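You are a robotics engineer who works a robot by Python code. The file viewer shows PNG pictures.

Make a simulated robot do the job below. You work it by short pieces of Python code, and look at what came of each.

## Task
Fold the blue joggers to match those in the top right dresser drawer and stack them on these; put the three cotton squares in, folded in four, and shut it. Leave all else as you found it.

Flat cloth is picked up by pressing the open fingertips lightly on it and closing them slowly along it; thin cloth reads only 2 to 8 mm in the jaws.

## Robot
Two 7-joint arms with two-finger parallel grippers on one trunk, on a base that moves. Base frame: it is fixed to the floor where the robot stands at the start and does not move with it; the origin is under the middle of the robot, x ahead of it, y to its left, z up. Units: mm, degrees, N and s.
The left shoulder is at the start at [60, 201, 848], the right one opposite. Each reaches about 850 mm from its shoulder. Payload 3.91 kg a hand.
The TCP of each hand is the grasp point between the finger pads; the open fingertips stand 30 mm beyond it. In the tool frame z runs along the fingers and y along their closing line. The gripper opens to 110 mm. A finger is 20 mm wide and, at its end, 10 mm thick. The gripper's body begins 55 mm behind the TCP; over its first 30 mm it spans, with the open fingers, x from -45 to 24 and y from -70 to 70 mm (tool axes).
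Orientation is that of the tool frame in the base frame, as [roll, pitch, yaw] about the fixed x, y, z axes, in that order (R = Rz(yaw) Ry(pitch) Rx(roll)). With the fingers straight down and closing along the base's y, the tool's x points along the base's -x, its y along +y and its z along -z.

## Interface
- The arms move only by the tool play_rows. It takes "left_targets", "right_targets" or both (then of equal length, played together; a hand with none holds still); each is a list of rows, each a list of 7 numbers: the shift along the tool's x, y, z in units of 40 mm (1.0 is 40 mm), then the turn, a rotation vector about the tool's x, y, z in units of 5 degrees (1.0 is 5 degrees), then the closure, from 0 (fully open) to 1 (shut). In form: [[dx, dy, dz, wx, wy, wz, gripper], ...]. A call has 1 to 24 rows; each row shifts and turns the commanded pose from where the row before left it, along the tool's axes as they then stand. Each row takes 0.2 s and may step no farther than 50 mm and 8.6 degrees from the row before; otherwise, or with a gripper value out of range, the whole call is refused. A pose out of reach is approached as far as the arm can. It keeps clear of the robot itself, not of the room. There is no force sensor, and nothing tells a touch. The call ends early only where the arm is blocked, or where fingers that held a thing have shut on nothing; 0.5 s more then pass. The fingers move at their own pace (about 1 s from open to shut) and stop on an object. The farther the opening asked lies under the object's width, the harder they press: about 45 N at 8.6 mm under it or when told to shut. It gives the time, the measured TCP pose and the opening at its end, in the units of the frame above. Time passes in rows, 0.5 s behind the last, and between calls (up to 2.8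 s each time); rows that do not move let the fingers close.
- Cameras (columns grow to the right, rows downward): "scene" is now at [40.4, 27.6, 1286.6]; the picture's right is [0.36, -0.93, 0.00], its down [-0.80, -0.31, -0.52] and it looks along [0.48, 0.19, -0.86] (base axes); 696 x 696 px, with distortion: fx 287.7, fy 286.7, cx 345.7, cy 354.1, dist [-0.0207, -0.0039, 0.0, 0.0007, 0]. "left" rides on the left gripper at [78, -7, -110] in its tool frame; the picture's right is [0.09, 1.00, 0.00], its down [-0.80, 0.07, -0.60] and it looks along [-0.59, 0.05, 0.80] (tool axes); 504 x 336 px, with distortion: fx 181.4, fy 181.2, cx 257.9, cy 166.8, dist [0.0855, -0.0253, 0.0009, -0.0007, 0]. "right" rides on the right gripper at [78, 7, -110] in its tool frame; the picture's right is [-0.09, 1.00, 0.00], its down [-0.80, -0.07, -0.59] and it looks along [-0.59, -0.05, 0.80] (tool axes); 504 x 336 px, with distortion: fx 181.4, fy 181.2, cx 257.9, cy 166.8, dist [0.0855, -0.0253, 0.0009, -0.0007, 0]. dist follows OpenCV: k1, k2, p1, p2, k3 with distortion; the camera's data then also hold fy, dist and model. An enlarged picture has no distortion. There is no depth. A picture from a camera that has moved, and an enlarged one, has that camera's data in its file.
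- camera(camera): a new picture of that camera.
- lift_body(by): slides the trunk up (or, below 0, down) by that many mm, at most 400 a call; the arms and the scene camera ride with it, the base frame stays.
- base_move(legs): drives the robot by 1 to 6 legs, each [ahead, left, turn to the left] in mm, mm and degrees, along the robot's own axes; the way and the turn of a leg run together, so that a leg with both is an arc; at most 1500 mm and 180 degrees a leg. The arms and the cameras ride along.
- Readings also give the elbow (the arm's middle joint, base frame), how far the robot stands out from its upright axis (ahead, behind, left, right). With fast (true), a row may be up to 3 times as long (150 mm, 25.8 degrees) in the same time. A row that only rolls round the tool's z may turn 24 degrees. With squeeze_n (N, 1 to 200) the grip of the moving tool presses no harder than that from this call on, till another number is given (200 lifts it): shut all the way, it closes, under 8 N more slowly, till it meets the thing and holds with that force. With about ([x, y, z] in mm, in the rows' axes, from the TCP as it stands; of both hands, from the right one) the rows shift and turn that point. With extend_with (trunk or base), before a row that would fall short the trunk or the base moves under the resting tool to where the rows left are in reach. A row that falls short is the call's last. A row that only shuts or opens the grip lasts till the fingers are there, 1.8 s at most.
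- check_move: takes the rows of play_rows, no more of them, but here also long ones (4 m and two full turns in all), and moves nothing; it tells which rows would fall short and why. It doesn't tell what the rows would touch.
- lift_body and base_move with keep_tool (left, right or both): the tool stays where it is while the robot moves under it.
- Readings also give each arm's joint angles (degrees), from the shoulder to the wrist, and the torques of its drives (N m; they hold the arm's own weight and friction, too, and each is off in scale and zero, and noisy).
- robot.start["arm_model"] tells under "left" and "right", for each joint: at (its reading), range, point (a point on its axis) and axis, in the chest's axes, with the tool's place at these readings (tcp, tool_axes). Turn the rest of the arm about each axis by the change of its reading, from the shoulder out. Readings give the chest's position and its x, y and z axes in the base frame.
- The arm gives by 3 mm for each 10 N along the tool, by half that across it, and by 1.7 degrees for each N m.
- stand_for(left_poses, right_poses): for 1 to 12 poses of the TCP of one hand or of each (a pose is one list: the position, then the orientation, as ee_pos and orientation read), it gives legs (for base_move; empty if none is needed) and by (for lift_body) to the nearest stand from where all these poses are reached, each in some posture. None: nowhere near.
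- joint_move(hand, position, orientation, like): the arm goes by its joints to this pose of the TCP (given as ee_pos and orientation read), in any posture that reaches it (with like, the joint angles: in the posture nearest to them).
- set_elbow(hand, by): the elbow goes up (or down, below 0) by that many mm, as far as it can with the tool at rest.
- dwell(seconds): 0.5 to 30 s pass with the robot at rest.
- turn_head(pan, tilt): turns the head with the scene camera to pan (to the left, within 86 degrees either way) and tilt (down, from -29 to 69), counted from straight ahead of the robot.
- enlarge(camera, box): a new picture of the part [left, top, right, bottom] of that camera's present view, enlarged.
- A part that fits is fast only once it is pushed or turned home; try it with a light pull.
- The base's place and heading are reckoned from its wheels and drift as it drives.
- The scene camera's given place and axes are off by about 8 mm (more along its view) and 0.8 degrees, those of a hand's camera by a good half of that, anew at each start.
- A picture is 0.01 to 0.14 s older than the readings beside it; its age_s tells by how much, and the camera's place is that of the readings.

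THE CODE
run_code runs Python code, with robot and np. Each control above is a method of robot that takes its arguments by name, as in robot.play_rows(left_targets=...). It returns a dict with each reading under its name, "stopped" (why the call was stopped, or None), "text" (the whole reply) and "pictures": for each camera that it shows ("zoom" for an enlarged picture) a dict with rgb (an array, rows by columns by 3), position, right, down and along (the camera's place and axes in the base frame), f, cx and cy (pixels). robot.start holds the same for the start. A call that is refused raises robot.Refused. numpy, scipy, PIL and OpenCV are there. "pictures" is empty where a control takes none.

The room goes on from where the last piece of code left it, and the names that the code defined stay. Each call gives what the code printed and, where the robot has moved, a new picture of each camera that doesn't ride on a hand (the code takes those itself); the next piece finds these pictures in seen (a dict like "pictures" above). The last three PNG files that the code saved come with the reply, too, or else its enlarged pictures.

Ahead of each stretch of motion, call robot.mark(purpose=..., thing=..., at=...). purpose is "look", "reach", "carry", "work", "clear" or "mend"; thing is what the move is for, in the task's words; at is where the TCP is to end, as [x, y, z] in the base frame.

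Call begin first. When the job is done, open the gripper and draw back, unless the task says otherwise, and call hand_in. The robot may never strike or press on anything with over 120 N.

Request:
begin()

```text
The code runs in /workdir/runs/start0.
clock: 0.0
left_ee_pos: [439.6, 387.9, 881.5]
left_orientation: [-179.9, -0.1, 180.0]
left_opening: 110.0
left_joint angles: [11.7, 13.7, -2.5, 83.7, -19.2, 78.2, -11.0]
left_joint torques: [-3.07, -11.1, 1.95, -6.56, -0.1, 0.09, -0.09]
left_elbow: [138.0, 329.0, 1151.0]
right_ee_pos: [375.7, -16.6, 846.2]
right_orientation: [-179.9, -0.2, -180.0]
right_opening: 110.0
right_joint angles: [-35.0, 24.8, 3.4, 100.2, -18.3, 69.0, 47.0]
right_joint torques: [-4.12, -7.42, 1.74, -8.39, 0.0, -0.02, -0.05]
right_elbow: [176.0, -230.0, 1164.0]
trunk travel left (down, up): [-292.0, 298.0]
robot x, y, heading: [-2.9, -2.1, 0.2]
stands out: [480.0, 290.0, 460.0, 300.0]
chest position: [1.3, 0.7, 848.1]
chest axes: [[1.0, 0.0, -0.0016], [0.0, 1.0, -0.0008], [0.0016, 0.0008, 1.0]]
head pan, tilt: [21.3, 58.8]
at 0 s; pictures: scene
```

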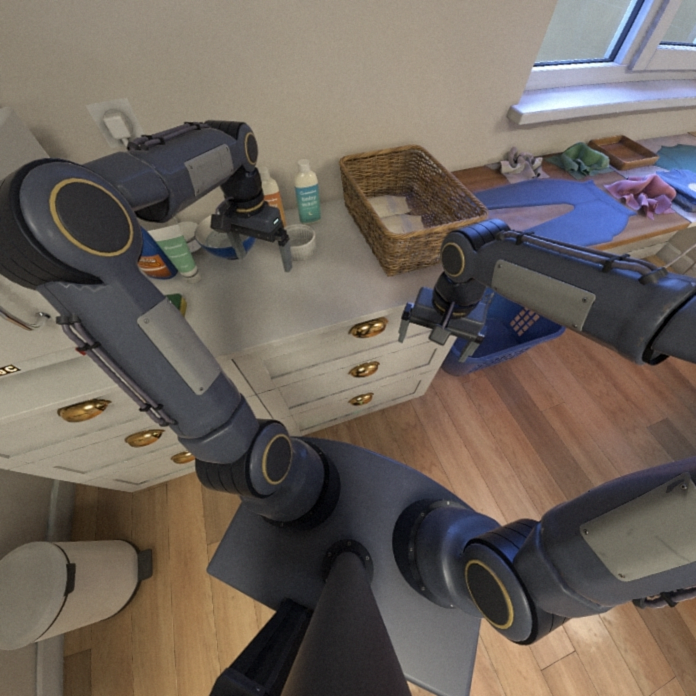

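```python
print(robot.start.keys())
for k,v in robot.start.items():
    if k not in('pictures',): print(k, v if len(str(v))<3000 else str(v)[:3000])
p=robot.start['pictures']['scene']
print({k:v for k,v in p.items() if k!='rgb'})
r=robot.enlarge(camera='scene',box=[440,110,696,300])
print(r['text'])
r=robot.camera(camera='left')
r=robot.camera(camera='right')
print([m for m in dir(robot) if not m.startswith('_')])
```

```text
dict_keys(['stopped', 'text', 'clock', 'left_ee_pos', 'left_orientation', 'left_opening', 'left_joint angles', 'left_joint torques', 'left_elbow', 'right_ee_pos', 'right_orientation', 'right_opening', 'right_joint angles', 'right_joint torques', 'right_elbow', 'trunk travel left (down, up)', 'robot x, y, heading', 'stands out', 'chest position', 'chest axes', 'head pan, tilt', 'pictures', 'arm_model'])
stopped None
text clock: 0.0
left_ee_pos: [439.6, 387.9, 881.5]
left_orientation: [-179.9, -0.1, 180.0]
left_opening: 110.0
left_joint angles: [11.7, 13.7, -2.5, 83.7, -19.2, 78.2, -11.0]
left_joint torques: [-3.07, -11.1, 1.95, -6.56, -0.1, 0.09, -0.09]
left_elbow: [138.0, 329.0, 1151.0]
right_ee_pos: [375.7, -16.6, 846.2]
right_orientation: [-179.9, -0.2, -180.0]
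right_opening: 110.0
right_joint angles: [-35.0, 24.8, 3.4, 100.2, -18.3, 69.0, 47.0]
right_joint torques: [-4.12, -7.42, 1.74, -8.39, 0.0, -0.02, -0.05]
right_elbow: [176.0, -230.0, 1164.0]
trunk travel left (down, up): [-292.0, 298.0]
robot x, y, heading: [-2.9, -2.1, 0.2]
stands out: [480.0, 290.0, 460.0, 300.0]
chest position: [1.3, 0.7, 848.1]
chest axes: [[1.0, 0.0, -0.0016], [0.0, 1.0, -0.0008], [0.0016, 0.0008, 1.0]]
head pan, tilt: [21.3, 58.8]
clock 0.0
left_ee_pos [439.6, 387.9, 881.5]
left_orientation [-179.9, -0.1, 180.0]
left_opening 110.0
left_joint angles [11.7, 13.7, -2.5, 83.7, -19.2, 78.2, -11.0]
left_joint torques [-3.07, -11.1, 1.95, -6.56, -0.1, 0.09, -0.09]
left_elbow [138.0, 329.0, 1151.0]
right_ee_pos [375.7, -16.6, 846.2]
right_orientation [-179.9, -0.2, -180.0]
right_opening 110.0
right_joint angles [-35.0, 24.8, 3.4, 100.2, -18.3, 69.0, 47.0]
right_joint torques [-4.12, -7.42, 1.74, -8.39, 0.0, -0.02, -0.05]
right_elbow [176.0, -230.0, 1164.0]
trunk travel left (down, up) [-292.0, 298.0]
robot x, y, heading [-2.9, -2.1, 0.2]
stands out [480.0, 290.0, 460.0, 300.0]
chest position [1.3, 0.7, 848.1]
chest axes [[1.0, 0.0, -0.0016], [0.0, 1.0, -0.0008], [0.0016, 0.0008, 1.0]]
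head pan, tilt [21.3, 58.8]
arm_model {'left': {'at': [11.74, 13.66, -2.52, 83.68, -19.23, 78.21, -10.96], 'range': [[-129.0, 129.0], [-84.0, 118.0], [-147.0, 147.0], [2.0, 152.0], [-164.0, 164.0], [-115.0, 115.0], [-172.0, 172.0]], 'point': [[58.9, 145.7, -150.8], [58.7, 200.7, 0.5], [82.0, 239.0, 91.4], [136.4, 328.4, 303.7], [232.4, 347.0, 283.5], [436.4, 386.4, 240.6], [436.5, 386.5, 170.6]], 'axis': [[-0.0015, 0.3422, 0.9397], [-0.203, 0.92, -0.3353], [-0.2298, -0.3776, -0.897], [-0.2446, 0.9145, -0.3223], [-0.9616, -0.186, 0.202], [-0.1898, 0.9818, 0.0003], [-0.0022, -0.0007, 1.0]], 'slides': [False, False, False, False, False, False, False], 'tcp': [436.8, 386.6, 35.6], 'tool_axes': [[-1.0, 0.0002, -0.0022], [0.0002, 1.0, 0.0007], [0.0022, 0.0007, -1.0]]}, 'right': {'at': [-35.02, 24.82, 3.43, 100.16, -18.28, 68.95, 46.97], 'range': [[-129.0, 129.0], [-84.0, 118.0], [-147.0, 147.0], [2.0, 152.0], [-164.0, 164.0], [-115.0, 115.0], [-172.0, 172.0]], 'point': [[58.9, -146.8, -151.0], [58.7, -202.1, 0.2], [93.4, -210.8, 95.0], [174.4, -231.0, 316.4], [237.9, -162.9, 280.6], [373.0, -18.0, 204.5], [373.0, -18.0, 134.5]], 'axis': [[0.0015, 0.3436, -0.9391], [-0.5743, 0.7691, 0.2805], [0.3424, -0.0856, 0.9357], [-0.6178, 0.7298, 0.2928], [0.6365, 0.6827, -0.3588], [-0.7314, 0.6819, 0.0], [0.0002, 0.0003, -1.0]], 'slides': [False, False, False, False, False, False, False], 'tcp': [373.0, -17.9, -0.5], 'tool_axes': [[-1.0, -0.0007, -0.0002], [-0.0007, 1.0, 0.0003], [0.0002, 0.0003, -1.0]]}}
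{'position': array([  40.4,   27.6, 1286.6]), 'right': array([ 3.630e-01, -9.318e-01,  2.000e-04]), 'down': array([-0.7978, -0.3109, -0.5165]), 'along': array([ 0.4814,  0.1874, -0.8563]), 'f': 287.7, 'cx': 345.7, 'cy': 354.1, 'fy': 286.7, 'dist': array([-0.0207, -0.0039,  0.    ,  0.0007,  0.    ]), 'model': 'radial', 'age_s': 0.05}
2.44 times; it has an f, cx and cy of its own
['Refused', 'start']
at 0 s; pictures: 002_zoom.png
```

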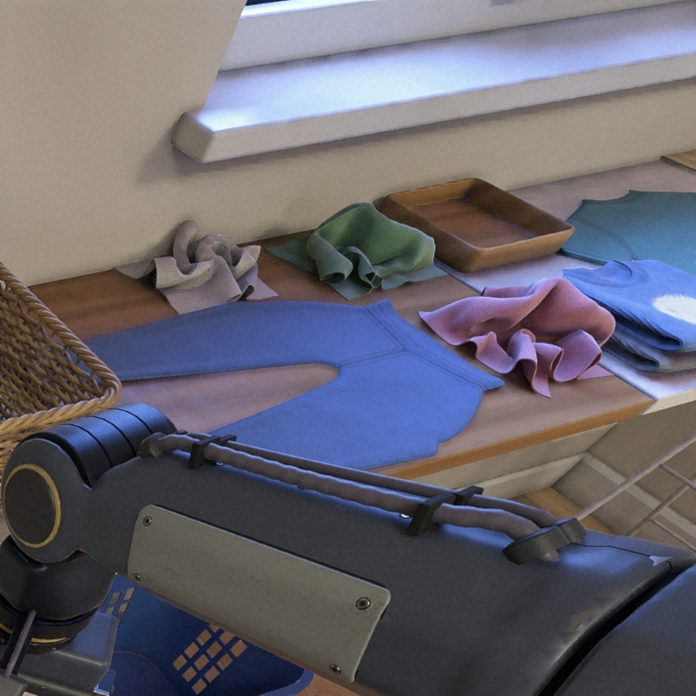

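```python
import numpy as np, cv2, pickle
from PIL import Image
from scipy.spatial.transform import Rotation as Rot
np.set_printoptions(precision=1,suppress=True)
def save(p,name,scale=1):
    im=Image.fromarray(p['rgb'])
    if scale!=1: im=im.resize((int(im.width*scale),int(im.height*scale)),Image.LANCZOS)
    im.save(name)
def ray(p,u,v):
    K=np.array([[p['f'],0,p['cx']],[0,p.get('fy',p['f']),p['cy']],[0,0,1.]])
    d=p.get('dist',None)
    if d is None: d=np.zeros(5)
    x=cv2.undistortPointsIter(np.array([[[u,v]]],float),K,np.array(d,float),None,None,(cv2.TERM_CRITERIA_COUNT|cv2.TERM_CRITERIA_EPS,50,1e-9))[0,0]
    r=x[0]*np.array(p['right'])+x[1]*np.array(p['down'])+np.array(p['along'])
    return r/np.linalg.norm(r)
def onz(p,u,v,z):
    r=ray(p,u,v);o=np.array(p['position'],float)
    return o+r*(z-o[2])/r[2]
def onplane(p,u,v,pt,n):
    r=ray(p,u,v);o=np.array(p['position'],float)
    return o+r*np.dot(np.array(pt)-o,n)/np.dot(r,n)
def proj(p,P):
    P=np.atleast_2d(np.array(P,float))-np.array(p['position'])
    x=P@np.array(p['right']);y=P@np.array(p['down']);z=P@np.array(p['along'])
    x=x/z;y=y/z
    d=p.get('dist',None)
    if d is not None:
        k1,k2,p1,p2,k3=d
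        r2=x*x+y*y;f=1+k1*r2+k2*r2**2+k3*r2**3
        x,y=x*f+2*p1*x*y+p2*(r2+2*x*x),y*f+p1*(r2+2*y*y)+2*p2*x*y
    return np.stack([p['f']*x+p['cx'],p.get('fy',p['f'])*y+p['cy']],-1)
def tri(obs):
    A=np.zeros((3,3));b=np.zeros(3)
    for p,u,v in obs:
        r=ray(p,u,v);M=np.eye(3)-np.outer(r,r);A+=M;b+=M@np.array(p['position'])
    X=np.linalg.solve(A,b)
    err=[np.linalg.norm(np.cross(X-np.array(p['position']),ray(p,u,v))) for p,u,v in obs]
    return X,np.array(err)
def cam(c): return robot.camera(camera=c)['pictures'][c]
def zoom(c,box): return robot.enlarge(camera=c,box=box)['pictures']['zoom']
S0=robot.start['pictures']['scene']
L0=cam('left');R0=cam('right')
save(L0,'L0.png',2);save(R0,'R0.png',2)
robot.mark(purpose='look',thing='joggers and cotton squares',at=[376,-17,846])
r=robot.turn_head(pan=-35,tilt=42)
print(r['text'])
```

```text
clock: 1.6
left_ee_pos: [439.5, 388.2, 881.6]
left_orientation: [-179.9, -0.1, 180.0]
left_opening: 110.0
left_joint angles: [11.8, 13.7, -2.5, 83.6, -19.2, 78.3, -11.0]
left_joint torques: [-3.13, -11.17, 1.89, -6.61, -0.1, 0.09, -0.1]
left_elbow: [138.0, 329.0, 1151.0]
right_ee_pos: [375.6, -16.9, 846.1]
right_orientation: [-179.9, -0.2, -180.0]
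right_opening: 110.0
right_joint angles: [-35.0, 24.8, 3.4, 100.1, -18.3, 69.0, 46.9]
right_joint torques: [-3.92, -7.57, 1.62, -8.34, 0.05, 0.01, -0.07]
right_elbow: [176.0, -230.0, 1164.0]
trunk travel left (down, up): [-292.0, 298.0]
robot x, y, heading: [-2.9, -2.1, 0.2]
stands out: [480.0, 290.0, 460.0, 300.0]
chest position: [1.3, 0.6, 848.1]
chest axes: [[1.0, 0.0, -0.0016], [0.0, 1.0, -0.0008], [0.0016, 0.0008, 1.0]]
head pan, tilt: [-34.9, 42.1]
at 2 s; pictures: scene, L0.png, R0.png
```

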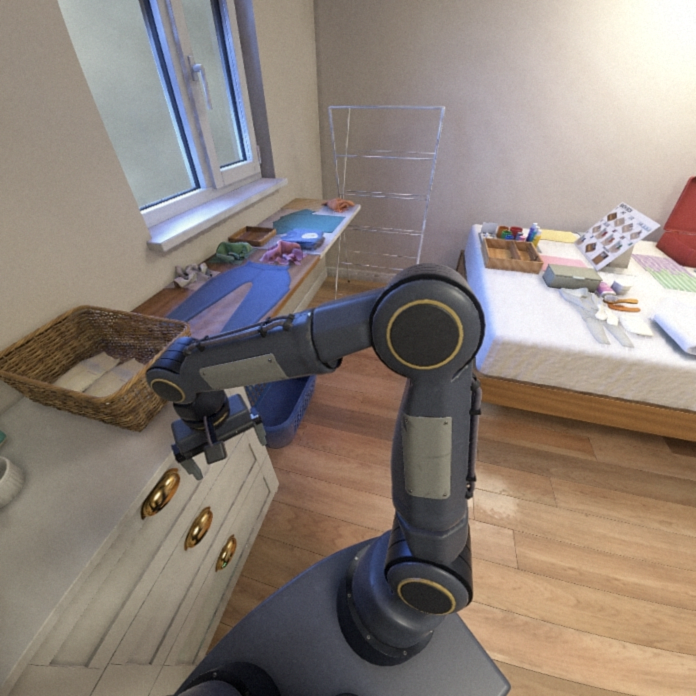

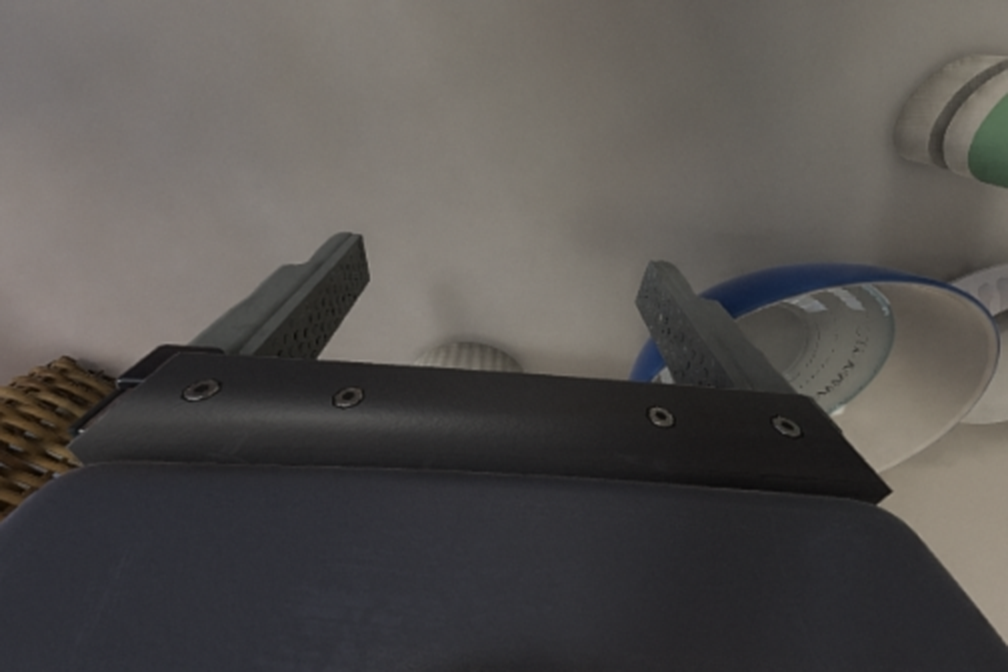

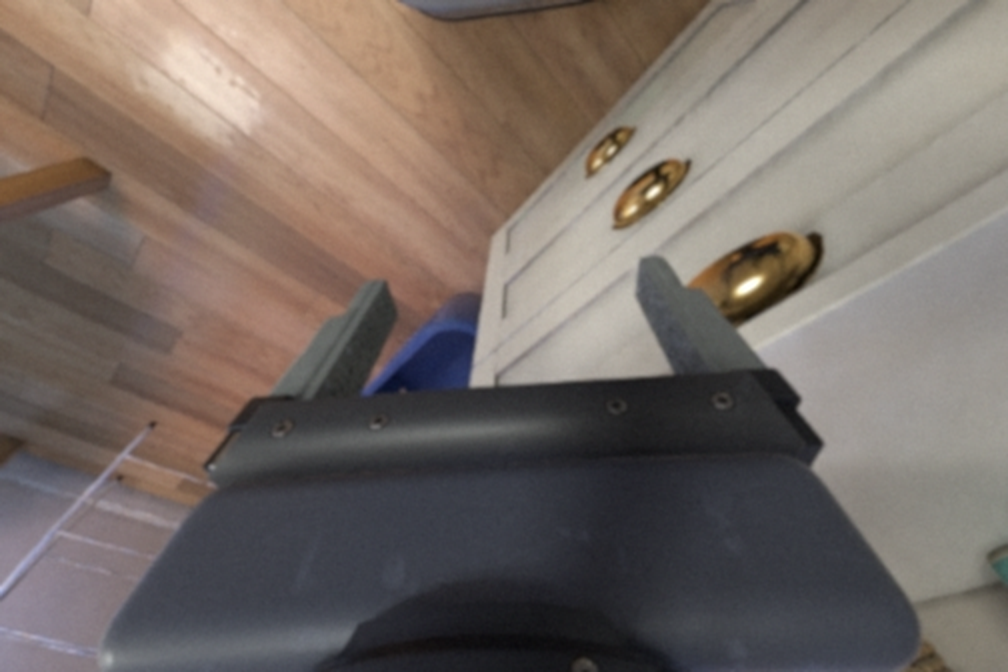

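```python
S1=seen['scene']
Z1=zoom('scene',[110,430,290,610]);save(Z1,'a.png')
Z2=zoom('scene',[150,170,370,390]);save(Z2,'b.png')
Z3=zoom('right',[280,40,440,200]);save(Z3,'c.png')
for Z in (Z1,Z2,Z3): print({k:v for k,v in Z.items() if k!='rgb'},Z['rgb'].shape)
```

```text
{'position': array([  46.9,  -51.3, 1310.8]), 'right': array([-0.6, -0.8,  0. ]), 'down': array([-0.6,  0.4, -0.7]), 'along': array([ 0.6, -0.4, -0.7]), 'f': 1040.6, 'cx': 895.8, 'cy': -276.3, 'age_s': 0.03} (696, 696, 3)
{'position': array([  46.9,  -51.3, 1310.8]), 'right': array([-0.6, -0.8,  0. ]), 'down': array([-0.6,  0.4, -0.7]), 'along': array([ 0.6, -0.4, -0.7]), 'f': 887.6, 'cx': 619.4, 'cy': 583.4, 'age_s': 0.03} (696, 696, 3)
{'position': array([297.9,  -9.6, 956.4]), 'right': array([ 0.1,  1. , -0. ]), 'down': array([ 0.8, -0.1,  0.6]), 'along': array([ 0.6, -0.1, -0.8]), 'f': 385.7, 'cx': 45.8, 'cy': 261.3, 'age_s': 0.034} (332, 504, 3)
at 2 s; pictures: a.png, b.png, c.png
```

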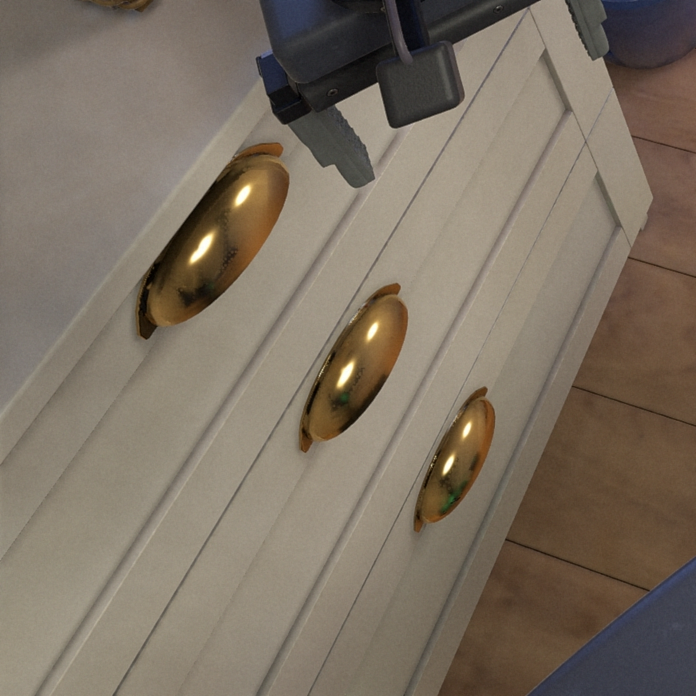

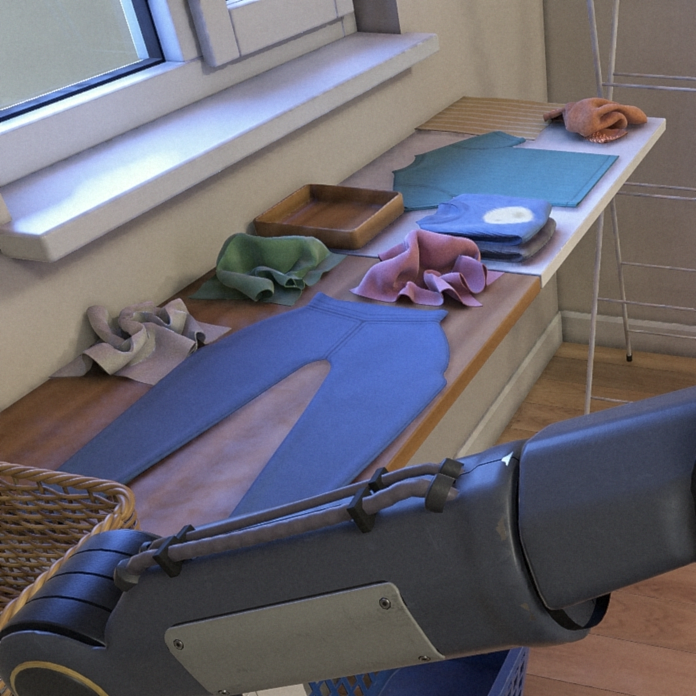

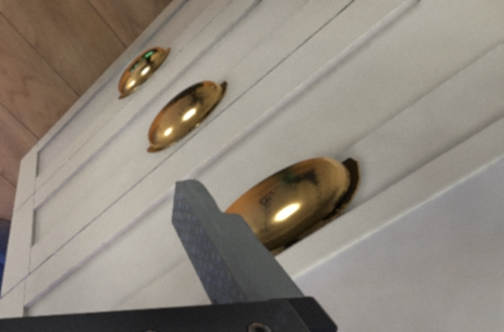

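```python
for a,b in [((146,338),(353,159)),((305,452),(226,82)),((399,286),(149,151)),((419,532),(170,48)),((486,389),(120,98))]:
    print(tri([(Z1,*a),(Z3,*b)]))
Z4=zoom('right',[200,60,330,200]);save(Z4,'a.png',1.5)
save(S0,'b.png',1.5);save(S1,'c.png',1.5)
```

```text
(array([385.9, 139.8, 767.4]), array([1.2, 1.2]))
(array([383.4, 139.9, 584. ]), array([3.6, 3.6]))
(array([425.7,  65.2, 621.1]), array([5.8, 5.8]))
(array([385.1, 143.1, 364.6]), array([6.7, 6.7]))
(array([440.2,  73. , 379.9]), array([8.8, 8.8]))
at 2 s; pictures: a.png, b.png, c.png
```

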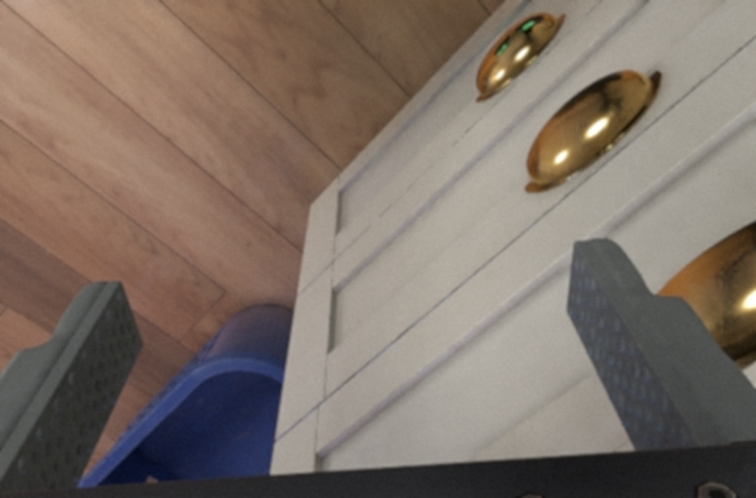

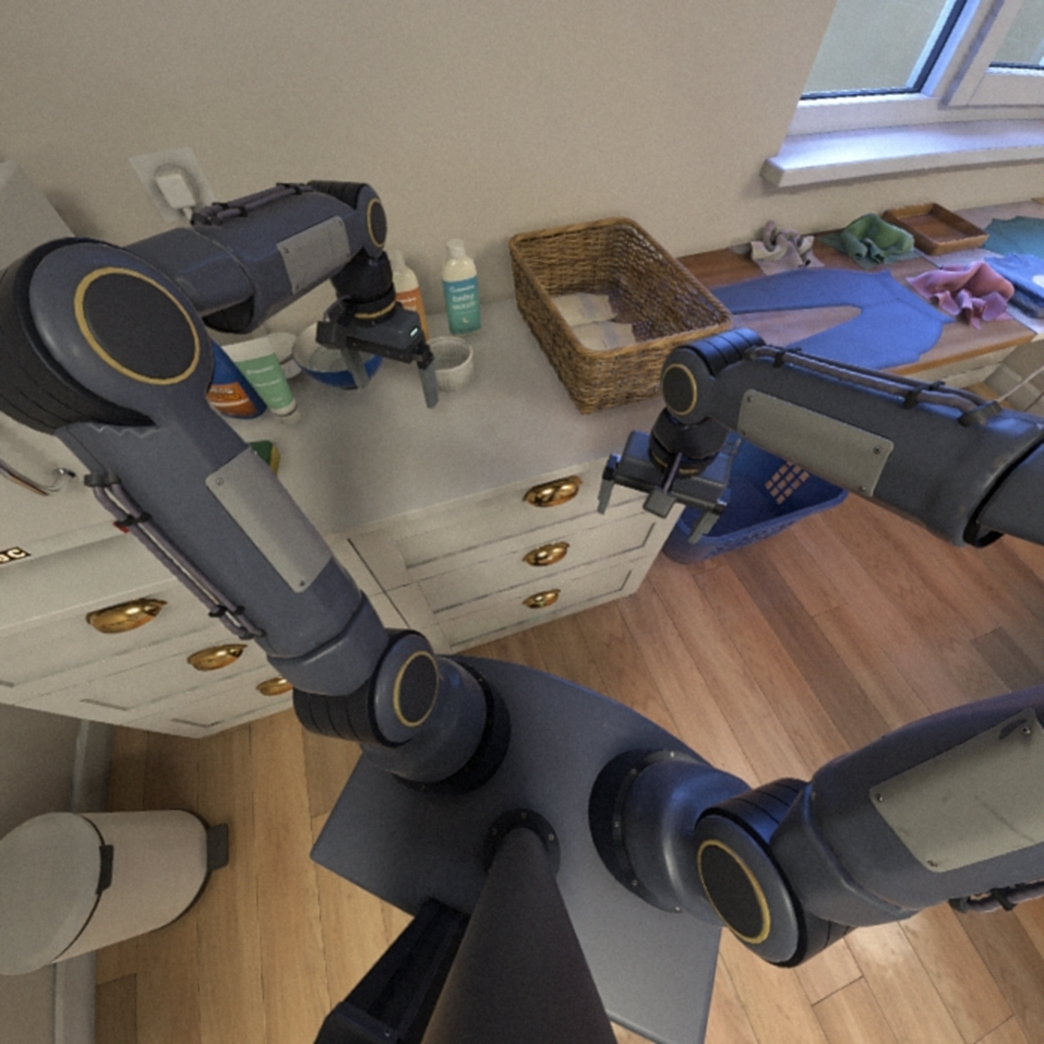

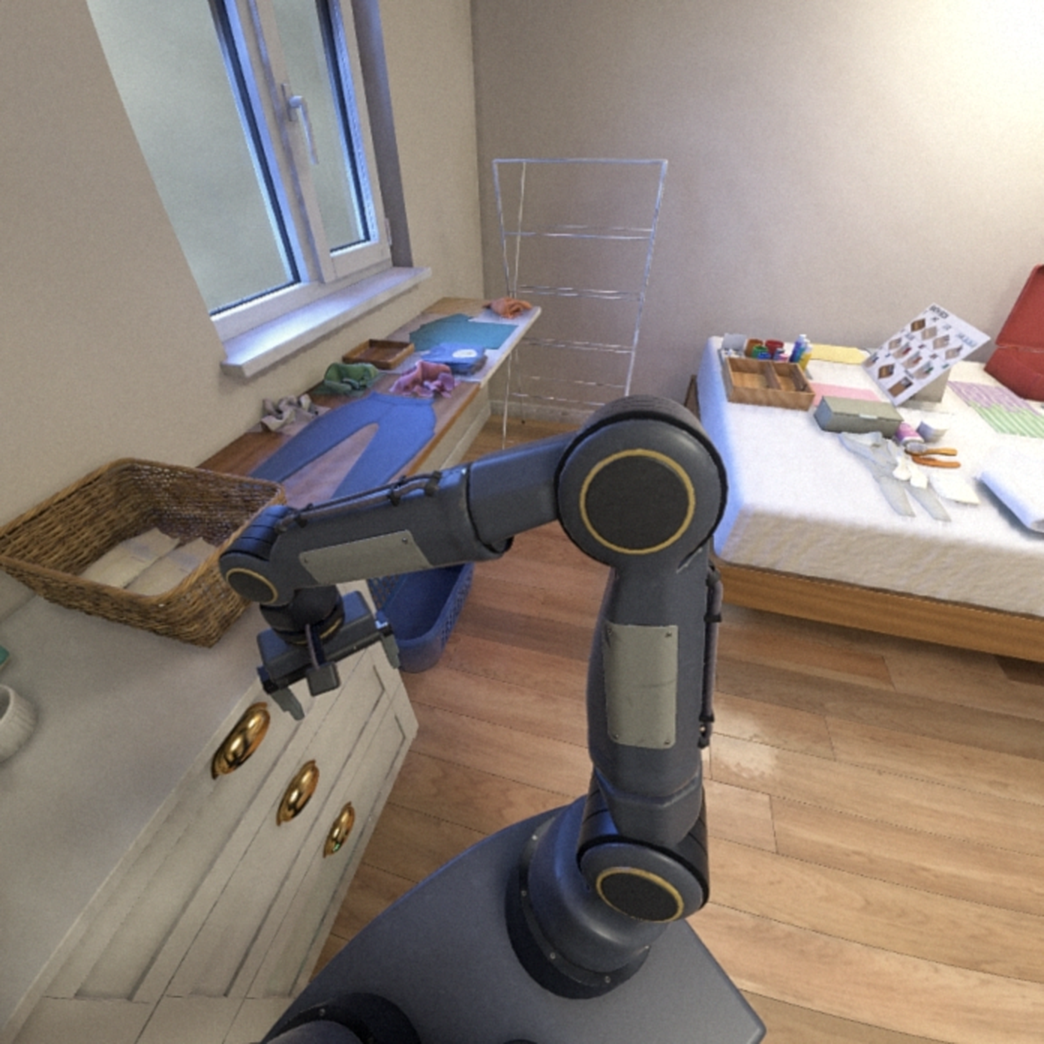

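```python
for n,p,uv in [('dresser R corner',S0,(424,396)),('dresser edge',S0,(298,436)),('dresser L corner',S0,(135,491)),('dresser R corner',S1,(277,489)),('edge',S1,(212,640)),('R0 corner',R0,(246,118)),('R0 edge',R0,(355,2)),('bin',S0,(152,560)),('leftwall',S0,(50,540)),('leftwall',S0,(62,690)),('rack',S1,(336,298)),('bedleg',R0,(55,90))]:
    print(n,onz(p,*uv,0))
for z in (780,820,850):
  print(z)
  for n,p,uv in [('top edge',S0,(230,352)),('top edge',S0,(400,305)),('top edge',S1,(175,452)),('top edge',S1,(20,650)),('top edge R0',R0,(504,105)),('top edge R0',R0,(378,175))]:
    print(n,onz(p,*uv,z))
def topview(p,z,x0,x1,y0,y1,res=2,T=None):
    # image: up=+x, left=+y  (in frame T: origin, angle)
    xs=np.arange(x1,x0,-res);ys=np.arange(y1,y0,-res)
    X,Y=np.meshgrid(xs,ys,indexing='ij')
    P=np.stack([X.ravel(),Y.ravel(),np.full(X.size,z)],-1).astype(float)
    if T is not None: P=T(P)
    dep=(P-np.array(p['position']))@np.array(p['along'])
    uv=proj(p,P)
    Q=(P-np.array(p['position']));tn=np.linalg.norm(Q,axis=1)/np.maximum(dep,1e-6)
    uv[(dep<=0)|(tn>2.6)]=-100
    uv=uv.reshape(X.shape+(2,)).astype(np.float32)
    return cv2.remap(p['rgb'],uv[...,0],uv[...,1],cv2.INTER_CUBIC)
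Image.fromarray(topview(S0,0,-1000,1500,-1500,1500,3)).save('a.png')
Image.fromarray(topview(S1,0,-1500,2000,-2500,1000,4)).save('b.png')
```

```text
dresser R corner [ 680.4 -127.1    0. ]
dresser edge [287.1 352.1   0. ]
dresser L corner [-167.2  878.4    0. ]
dresser R corner [ 668.1 -111.3    0. ]
edge [334.3 281.9   0. ]
R0 corner [ 663.9 -107.3    0. ]
R0 edge [255.2 361.8   0. ]
bin [-332.1  654.6    0. ]
leftwall [-441.  1072.5    0. ]
leftwall [-756.5  703.7    0. ]
rack [ 1879.4 -1230.2     0. ]
bedleg [ 464.7 -991.8    0. ]
780
top edge [242.8 363.9 780. ]
top edge [493.6  70.3 780. ]
top edge [482.3  62.8 780. ]
top edge [290.8 311.1 780. ]
top edge R0 [375.6 208.8 780. ]
top edge R0 [451.2 122.8 780. ]
820
top edge [226.8 337.4 820. ]
top edge [457.8  66.9 820. ]
top edge [449.5  54.2 820. ]
top edge [272.4 283.8 820. ]
top edge R0 [358.  159.3 820. ]
top edge R0 [416.4  92.8 820. ]
850
top edge [214.8 317.5 850. ]
top edge [431.   64.4 850. ]
top edge [424.9  47.8 850. ]
top edge [258.6 263.3 850. ]
top edge R0 [344.8 122.2 850. ]
top edge R0 [390.4  70.4 850. ]
at 2 s; pictures: a.png, b.png
```

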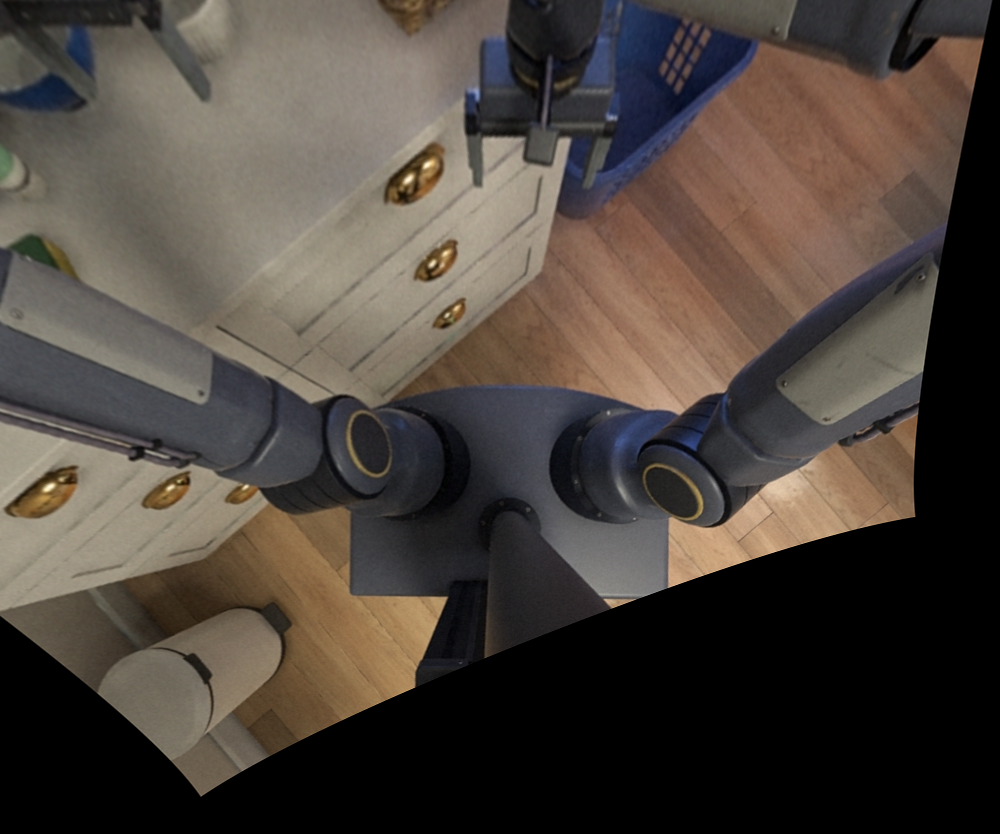

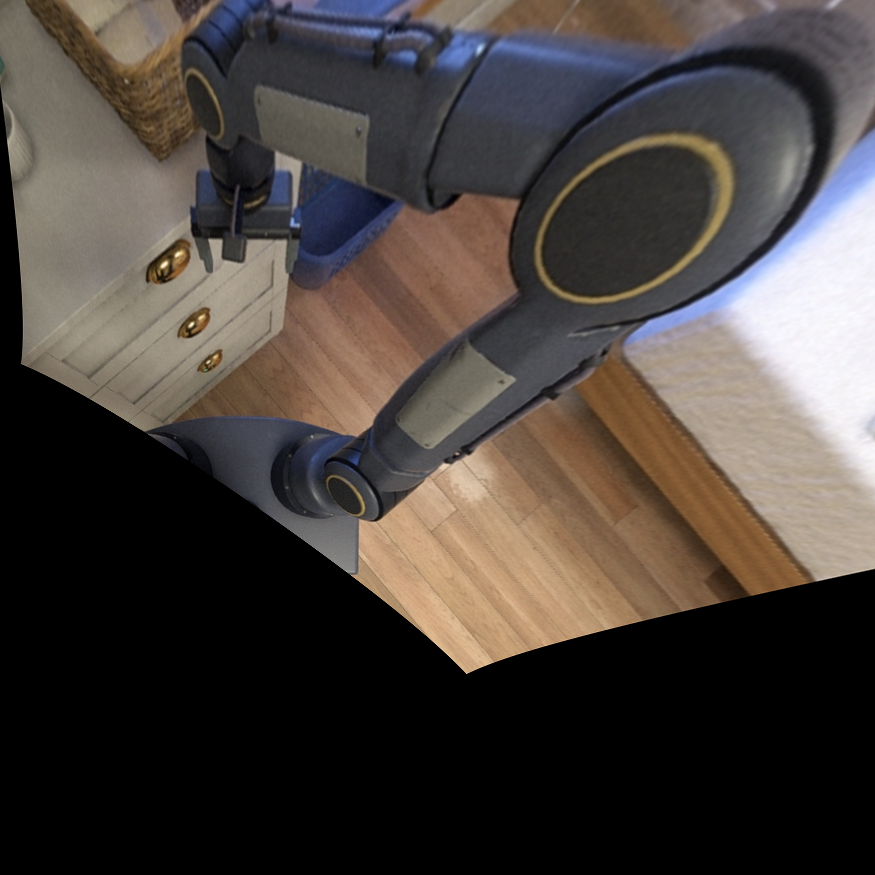

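```python
TH=np.radians(40.0)
def Rz(a): 
    c,s=np.cos(a),np.sin(a);return np.array([[c,-s,0],[s,c,0],[0,0,1.]])
def W(P): return np.array(P,float)@Rz(TH)      # base->room
def B(P): return np.array(P,float)@Rz(TH).T    # room->base
robot.mark(purpose='look',thing='free floor behind the robot',at=[376,-17,846])
r=robot.turn_head(pan=-86,tilt=50)
S2=r['pictures']['scene'] if r['pictures'] else cam('scene')
def grid(img,x0,x1,y0,y1,res,step):
    img=img.copy()
    for x in np.arange(np.ceil(x0/step)*step,x1,step):
        v=int((x1-x)/res);cv2.line(img,(0,v),(img.shape[1],v),(255,255,0),1);cv2.putText(img,str(int(x)),(2,v-2),0,0.4,(255,255,255),1)
    for y in np.arange(np.ceil(y0/step)*step,y1,step):
        u=int((y1-y)/res);cv2.line(img,(u,0),(u,img.shape[0]),(255,255,0),1);cv2.putText(img,str(int(y)),(u+2,12),0,0.4,(255,255,255),1)
    return img
def tv(p,z,x0,x1,y0,y1,res=2,step=None,name='a.png'):
    im=topview(p,z,x0,x1,y0,y1,res,T=B)
    g=im
    if step:
        g=cv2.addWeighted(grid(im,x0,x1,y0,y1,res,step),0.55,im,0.45,0)
    if name: Image.fromarray(g).save(name)
    return im
tv(S2,0,-2200,1000,-2600,1000,4,200,'a.png');
```

```text
at 3 s; pictures: scene, a.png
```

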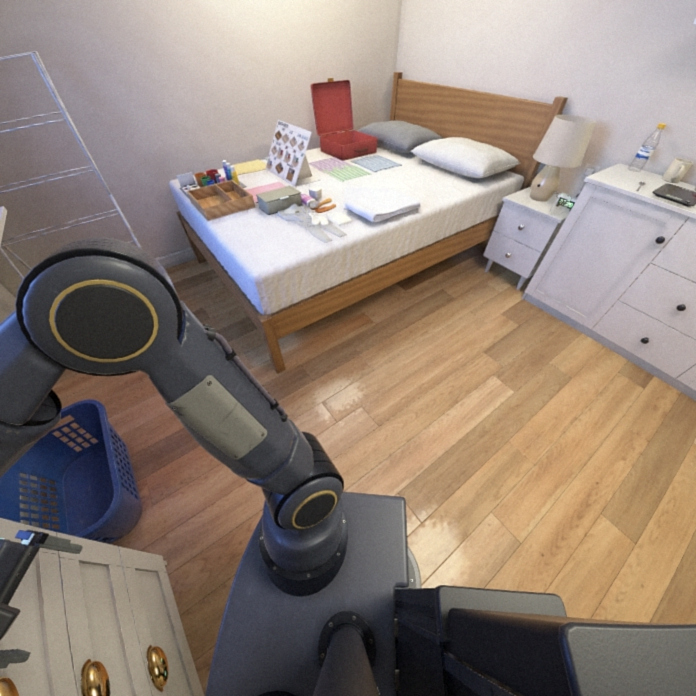

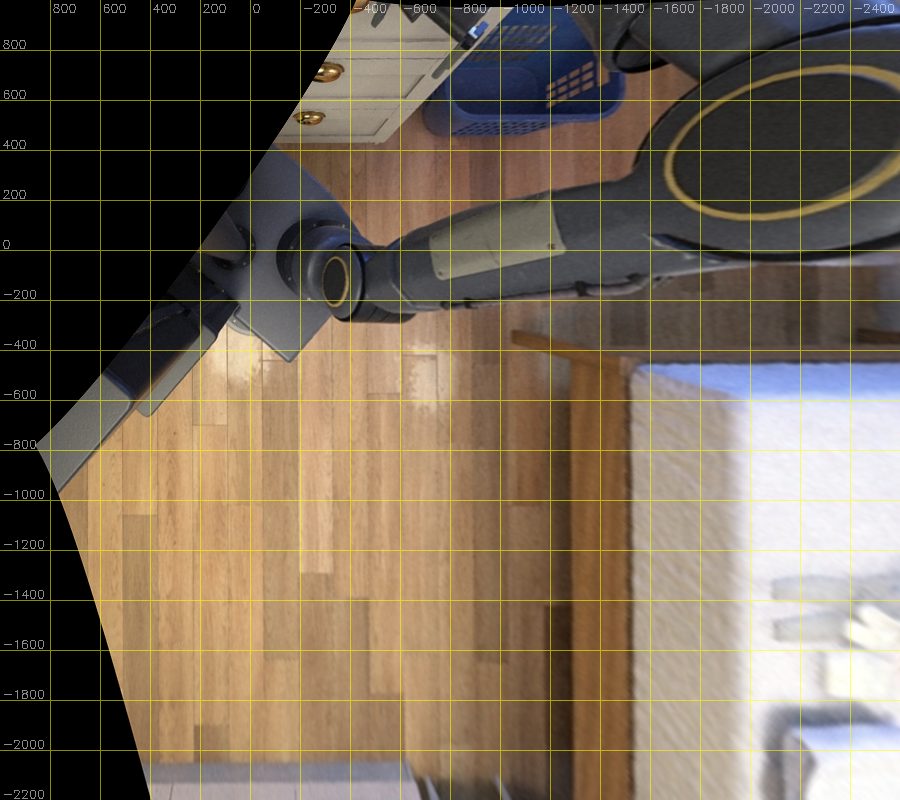

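```python
for Xf in (425,435,445):
    print(Xf)
    for n,p,uv in [('Z1 L',Z1,(146,338)),('Z1 R',Z1,(282,152)),('Z3 L',Z3,(353,159)),('S0 L',S0,(349,333)),('S0 R',S0,(387,321)),('mid L Z1',Z1,(305,452)),('mid L Z3',Z3,(226,82)),('mid R Z1',Z1,(399,286)),('mid R Z3',Z3,(149,151))]:
        print('  ',n,W(onplane(p,*uv,B([Xf,0,0]),B([1,0,0]))))
AM=robot.start['arm_model']
LAST=dict(robot.start)
def upd(r):
    global LAST
    for k,v in r.items():
        if k not in ('pictures','text','stopped'): LAST[k]=v
    return r
def fk(hand,q,allp=False):
    m=AM[hand];R=np.eye(3);t=np.zeros(3);pts=[];axs=[]
    for i in range(7):
        a=np.array(m['axis'][i]);p=np.array(m['point'][i]);a=a/np.linalg.norm(a)
        pts.append(R@p+t);axs.append(R@a)
        Ri=Rot.from_rotvec(a*np.radians(q[i]-m['at'][i])).as_matrix()
        t=R@(p-Ri@p)+t;R=R@Ri
    P=R@np.array(m['tcp'])+t;Rt=R@np.array(m['tool_axes']).T
    return (P,Rt,np.array(pts),np.array(axs)) if allp else (P,Rt)
for h in('left','right'):
    P,Rt,pts,axs=fk(h,LAST[h+'_joint angles'],True)
    print(P,np.linalg.norm(np.diff(pts,axis=0),axis=1),np.linalg.norm(pts[3]-pts[1]),np.linalg.norm(pts[5]-pts[3]))
    print(fk(h,[0]*7,True))
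```

```text
425
   Z1 L [ 425.  -148.5  713.5]
   Z1 R [ 425.  -251.   712.6]
   Z3 L [ 425.  -126.1  719.5]
   S0 L [ 425.  -140.8  721.8]
   S0 R [ 425.  -238.7  728.2]
   mid L Z1 [ 425.  -148.5  496.7]
   mid L Z3 [ 425.  -124.3  499.3]
   mid R Z1 [ 425.  -252.8  499.9]
   mid R Z3 [ 425.  -229.4  508.5]
435
   Z1 L [ 435.  -150.3  699.3]
   Z1 R [ 435.  -255.3  698.4]
   Z3 L [ 435.  -122.5  707.9]
   S0 L [ 435.  -144.4  706.8]
   S0 R [ 435.  -244.9  713.3]
   mid L Z1 [ 435.  -150.4  477.4]
   mid L Z3 [ 435.  -120.7  476.8]
   mid R Z1 [ 435.  -257.1  480.7]
   mid R Z3 [ 435.  -230.9  486.4]
445
   Z1 L [ 445.  -152.2  685.2]
   Z1 R [ 445.  -259.6  684.3]
   Z3 L [ 445.  -118.9  696.2]
   S0 L [ 445.  -148.   691.8]
   S0 R [ 445.  -251.1  698.5]
   mid L Z1 [ 445.  -152.3  458.1]
   mid L Z3 [ 445.  -117.   454.3]
   mid R Z1 [ 445.  -261.5  461.5]
   mid R Z3 [ 445.  -232.4  464.3]
[437.  386.   35.4] [161.  101.4 236.7  99.8 212.2  70. ] 338.04558864151744 312.00258011200583
(array([ 57.6, 493.3, 803.9]), array([[ 1. ,  0. , -0. ],
       [-0. ,  0.9,  0.3],
       [ 0. , -0.3,  0.9]]), array([[  58.9,  145.7, -150.8],
       [  58.7,  200.7,    0.5],
       [  58.5,  235.4,   95.7],
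       [  58.2,  316.4,  318.1],
       [  58.1,  350.6,  411.9],
       [  57.8,  423.1,  611.3],
       [  57.8,  447.1,  677.1]]), array([[-0. ,  0.3,  0.9],
       [ 0. ,  0.9, -0.3],
       [ 0. , -0.3, -0.9],
       [ 0. ,  0.9, -0.3],
       [ 0. , -0.3, -0.9],
       [ 0. ,  0.9, -0.3],
       [ 0. , -0.3, -0.9]]))
[372.9 -18.5  -0.7] [161.  101.3 236.6  99.8 212.2  70. ] 337.9410303589606 311.98168215418855
(array([  57.5, -495.8,  803.1]), array([[ 1. , -0. , -0. ],
       [-0. ,  0.9, -0.3],
       [ 0. ,  0.3,  0.9]]), array([[  58.9, -146.8, -151. ],
       [  58.7, -202.1,    0.2],
       [  58.6, -237. ,   95.3],
       [  58.3, -318.2,  317.6],
       [  58.1, -352.5,  411.2],
       [  57.7, -425.5,  610.5],
       [  57.6, -449.5,  676.3]]), array([[ 0. ,  0.3, -0.9],
       [-0. ,  0.9,  0.3],
       [-0. , -0.3,  0.9],
       [-0. ,  0.9,  0.3],
       [-0. , -0.3,  0.9],
       [-0. ,  0.9,  0.3],
       [-0. , -0.3,  0.9]]))
at 3 s; pictures: none, as the robot has not moved
```

```python
from scipy.interpolate import PchipInterpolator, CubicHermiteSpline
def call(name,**kw):
    r=getattr(robot,name)(**kw);upd(r)
    if r.get('stopped'): print('STOPPED',name,r['stopped'])
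    return r
def pose(h):
    return W(LAST[h+'_ee_pos']), Rz(TH).T@Rot.from_euler('xyz',LAST[h+'_orientation'],degrees=True).as_matrix()
def rpose():
    x,y,a=LAST['robot x, y, heading'];p=W([x,y,0]);return np.array([p[0],p[1],a-np.degrees(TH)])
def ori(z,x):
    z=np.array(z,float);z/=np.linalg.norm(z);x=np.array(x,float);x-=z*(x@z);x/=np.linalg.norm(x)
    return np.stack([x,np.cross(z,x),z],1)
def down(yaw=0,lean=0,leandir=None):
    # yaw 0: camera on the robot side, fingers close along Y. lean: fingertips point toward leandir (deg)
    a=np.radians(yaw);R=ori([0,0,-1],[-np.cos(a),-np.sin(a),0])
    if lean:
        d=np.radians(yaw if leandir is None else leandir)
        R=Rot.from_rotvec(np.radians(lean)*np.array([np.sin(d),-np.cos(d),0])).as_matrix()@R
    return R
def eul(R): return [float(v) for v in Rot.from_matrix(Rz(TH)@R).as_euler('xyz',degrees=True)]
def status():
    print('t',LAST['clock'],'robot',rpose(),'trunk',LAST['trunk travel left (down, up)'],'out',LAST['stands out'])
    for h in('left','right'):
        p,R=pose(h);print(' ',h,p,'z',np.round(R[:,2],2).tolist(),'x',np.round(R[:,0],2).tolist(),'open',LAST[h+'_opening'],'q',LAST[h+'_joint angles'],'elb',W(LAST[h+'_elbow']))
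def mark(purpose,thing,at): robot.mark(purpose=purpose,thing=thing,at=[float(round(v)) for v in B(at)])
def leg(p0,p1):
    th=np.radians(p1[2]-p0[2]);d=np.array([p1[0]-p0[0],p1[1]-p0[1],0.])
    v=Rz(-np.radians(p0[2])-th/2)@d/np.sinc(th/2/np.pi)
    return [float(v[0]),float(v[1]),float(np.degrees(th))]
def drive(*ps,**kw):
    p=rpose();legs=[]
    for q in ps: legs.append(leg(p,q));p=q
    print('legs',np.round(legs,1).tolist())
    return call('base_move',legs=legs,**kw)
upd(r)
status()
mark('reach','top right dresser drawer',[10,-40,881])
r=drive((-430,-430,0))
status()
r=call('turn_head',pan=0,tilt=42)
```

```text
t 3.2 robot [ -3.6   0.3 -39.8] trunk [-292.0, 298.0] out [480.0, 290.0, 460.0, 300.0]
  left [586.3  14.8 881.6] z [-0.0, -0.0, -1.0] x [-0.77, 0.64, 0.0] open 110.0 q [11.8, 13.7, -2.5, 83.6, -19.2, 78.3, -11.0] elb [ 317.2  163.3 1151. ]
  right [ 276.9 -254.4  846. ] z [-0.0, 0.0, -1.0] x [-0.77, 0.64, 0.0] open 110.0 q [-35.0, 24.9, 3.4, 100.1, -18.3, 69.0, 46.9] elb [ -13.  -289.3 1164. ]
legs [[-259.7, -560.9, 39.8]]
t 6.6 robot [-429.2 -430.1    0.3] trunk [-292.0, 298.0] out [480.0, 290.0, 460.0, 300.0]
  left [  7.6 -38.  881.8] z [-0.0, -0.0, -1.0] x [-1.0, -0.01, 0.0] open 110.0 q [11.8, 13.8, -2.5, 83.6, -19.2, 78.3, -11.0] elb [-292.4  -98.  1151. ]
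  right [ -53.5 -443.2  845.9] z [-0.0, -0.0, -1.0] x [-1.0, -0.01, 0.0] open 110.0 q [-34.9, 24.9, 3.4, 100.1, -18.3, 69.0, 46.9] elb [-251.3 -657.3 1164. ]
at 9 s; pictures: scene
```

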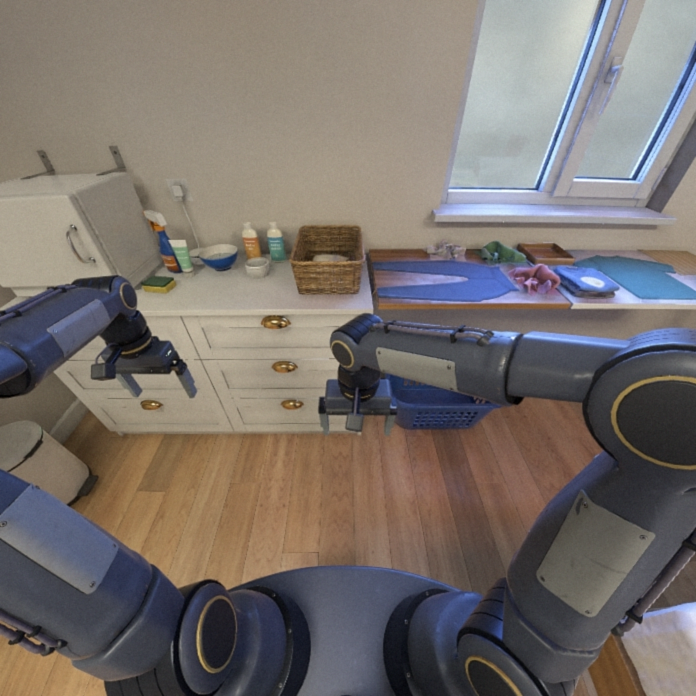

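```python
S3=seen['scene']
Z5=zoom('scene',[170,270,390,490]);save(Z5,'a.png')
Z6=zoom('scene',[218,290,334,406]);save(Z6,'b.png')
Z7=zoom('scene',[360,180,580,400]);save(Z7,'c.png')
```

```text
at 9 s; pictures: a.png, b.png, c.png
```

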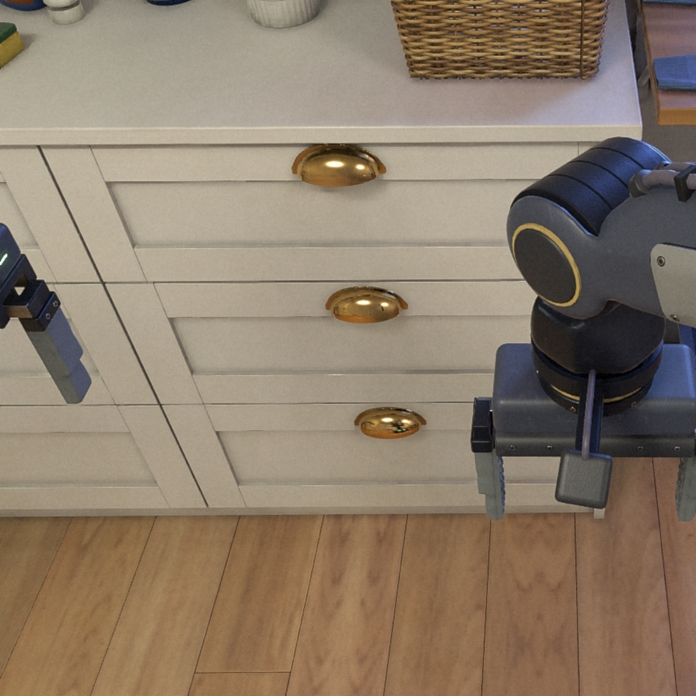

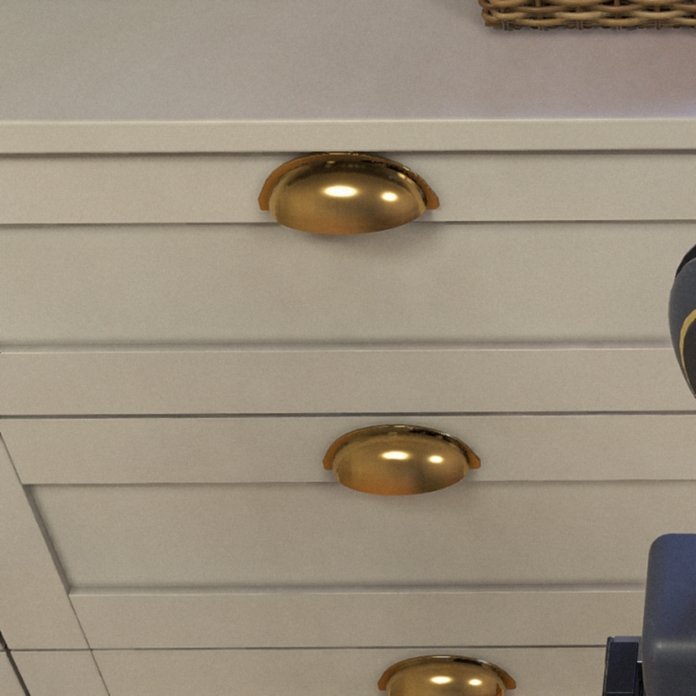

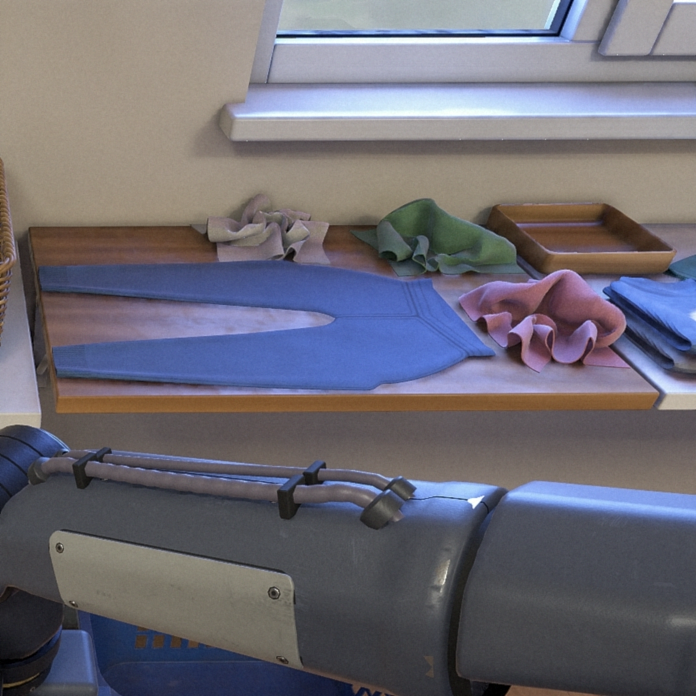

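```python
def T(obs,n=''):
    X,e=tri(obs);print(n,W(X),e);return W(X)
T([(Z1,146,338),(Z6,261,209)],'top L')
T([(Z1,282,152),(Z6,439,206)],'top R')
T([(Z3,353,159),(Z6,261,209)],'top L hand')
T([(Z1,305,452),(Z6,325,469)],'mid L')
T([(Z1,399,286),(Z6,480,467)],'mid R')
T([(Z3,226,82),(Z6,325,469)],'mid L hand')
T([(Z3,149,151),(Z6,480,467)],'mid R hand')
T([(Z2,542,277),(Z7,660,393)],'table FR')
T([(Z2,330,361),(Z7,335,319)],'crotch')
T([(Z2,447,312),(Z7,495,354)],'waist near')
T([(Z2,320,292),(Z7,431,279)],'waist far')
T([(Z2,0,232),(Z7,224,104)],'sill')
T([(Z2,310,184),(Z7,604,203)],'tray')
L1=cam('left');R1=cam('right');save(L1,'a.png',2);save(R1,'b.png',2)
# fingertips in the scene picture
for h in('left','right'):
    p,R=pose(h)
    print(h,[proj(Z5,B(p+R@np.array([0,s*60,30])))[0] for s in(-1,1)])
```

```text
top L [ 400.8 -144.   747.9] [0.1 0.1]
top R [ 401.7 -241.6  748.1] [1.8 1.8]
top L hand [ 407.6 -137.   741.8] [4.4 4.4]
mid L [ 400.8 -144.3  544.3] [0.5 0.5]
mid R [ 401.4 -242.7  546. ] [0.5 0.5]
mid L hand [ 412.8 -134.6  531. ] [5.4 5.4]
mid R hand [ 422.  -233.1  522.1] [5.4 5.4]
table FR [  387.  -1113.8   841.4] [2.9 2.9]
crotch [ 539.9 -842.9  840.8] [2.7 2.7]
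waist near [ 463.1 -986.2  841.6] [2.2 2.2]
waist far [ 626.8 -981.4  848.7] [1.6 1.6]
sill [ 804.5 -747.6  989.5] [2.7 2.7]
tray [  791.8 -1259.7   875.4] [2.7 2.7]
left [array([ 56.1, 400.7]), array([-127.1,  401.1])]
right [array([678.5, 516. ]), array([488. , 516.4])]
at 9 s; pictures: a.png, b.png
```

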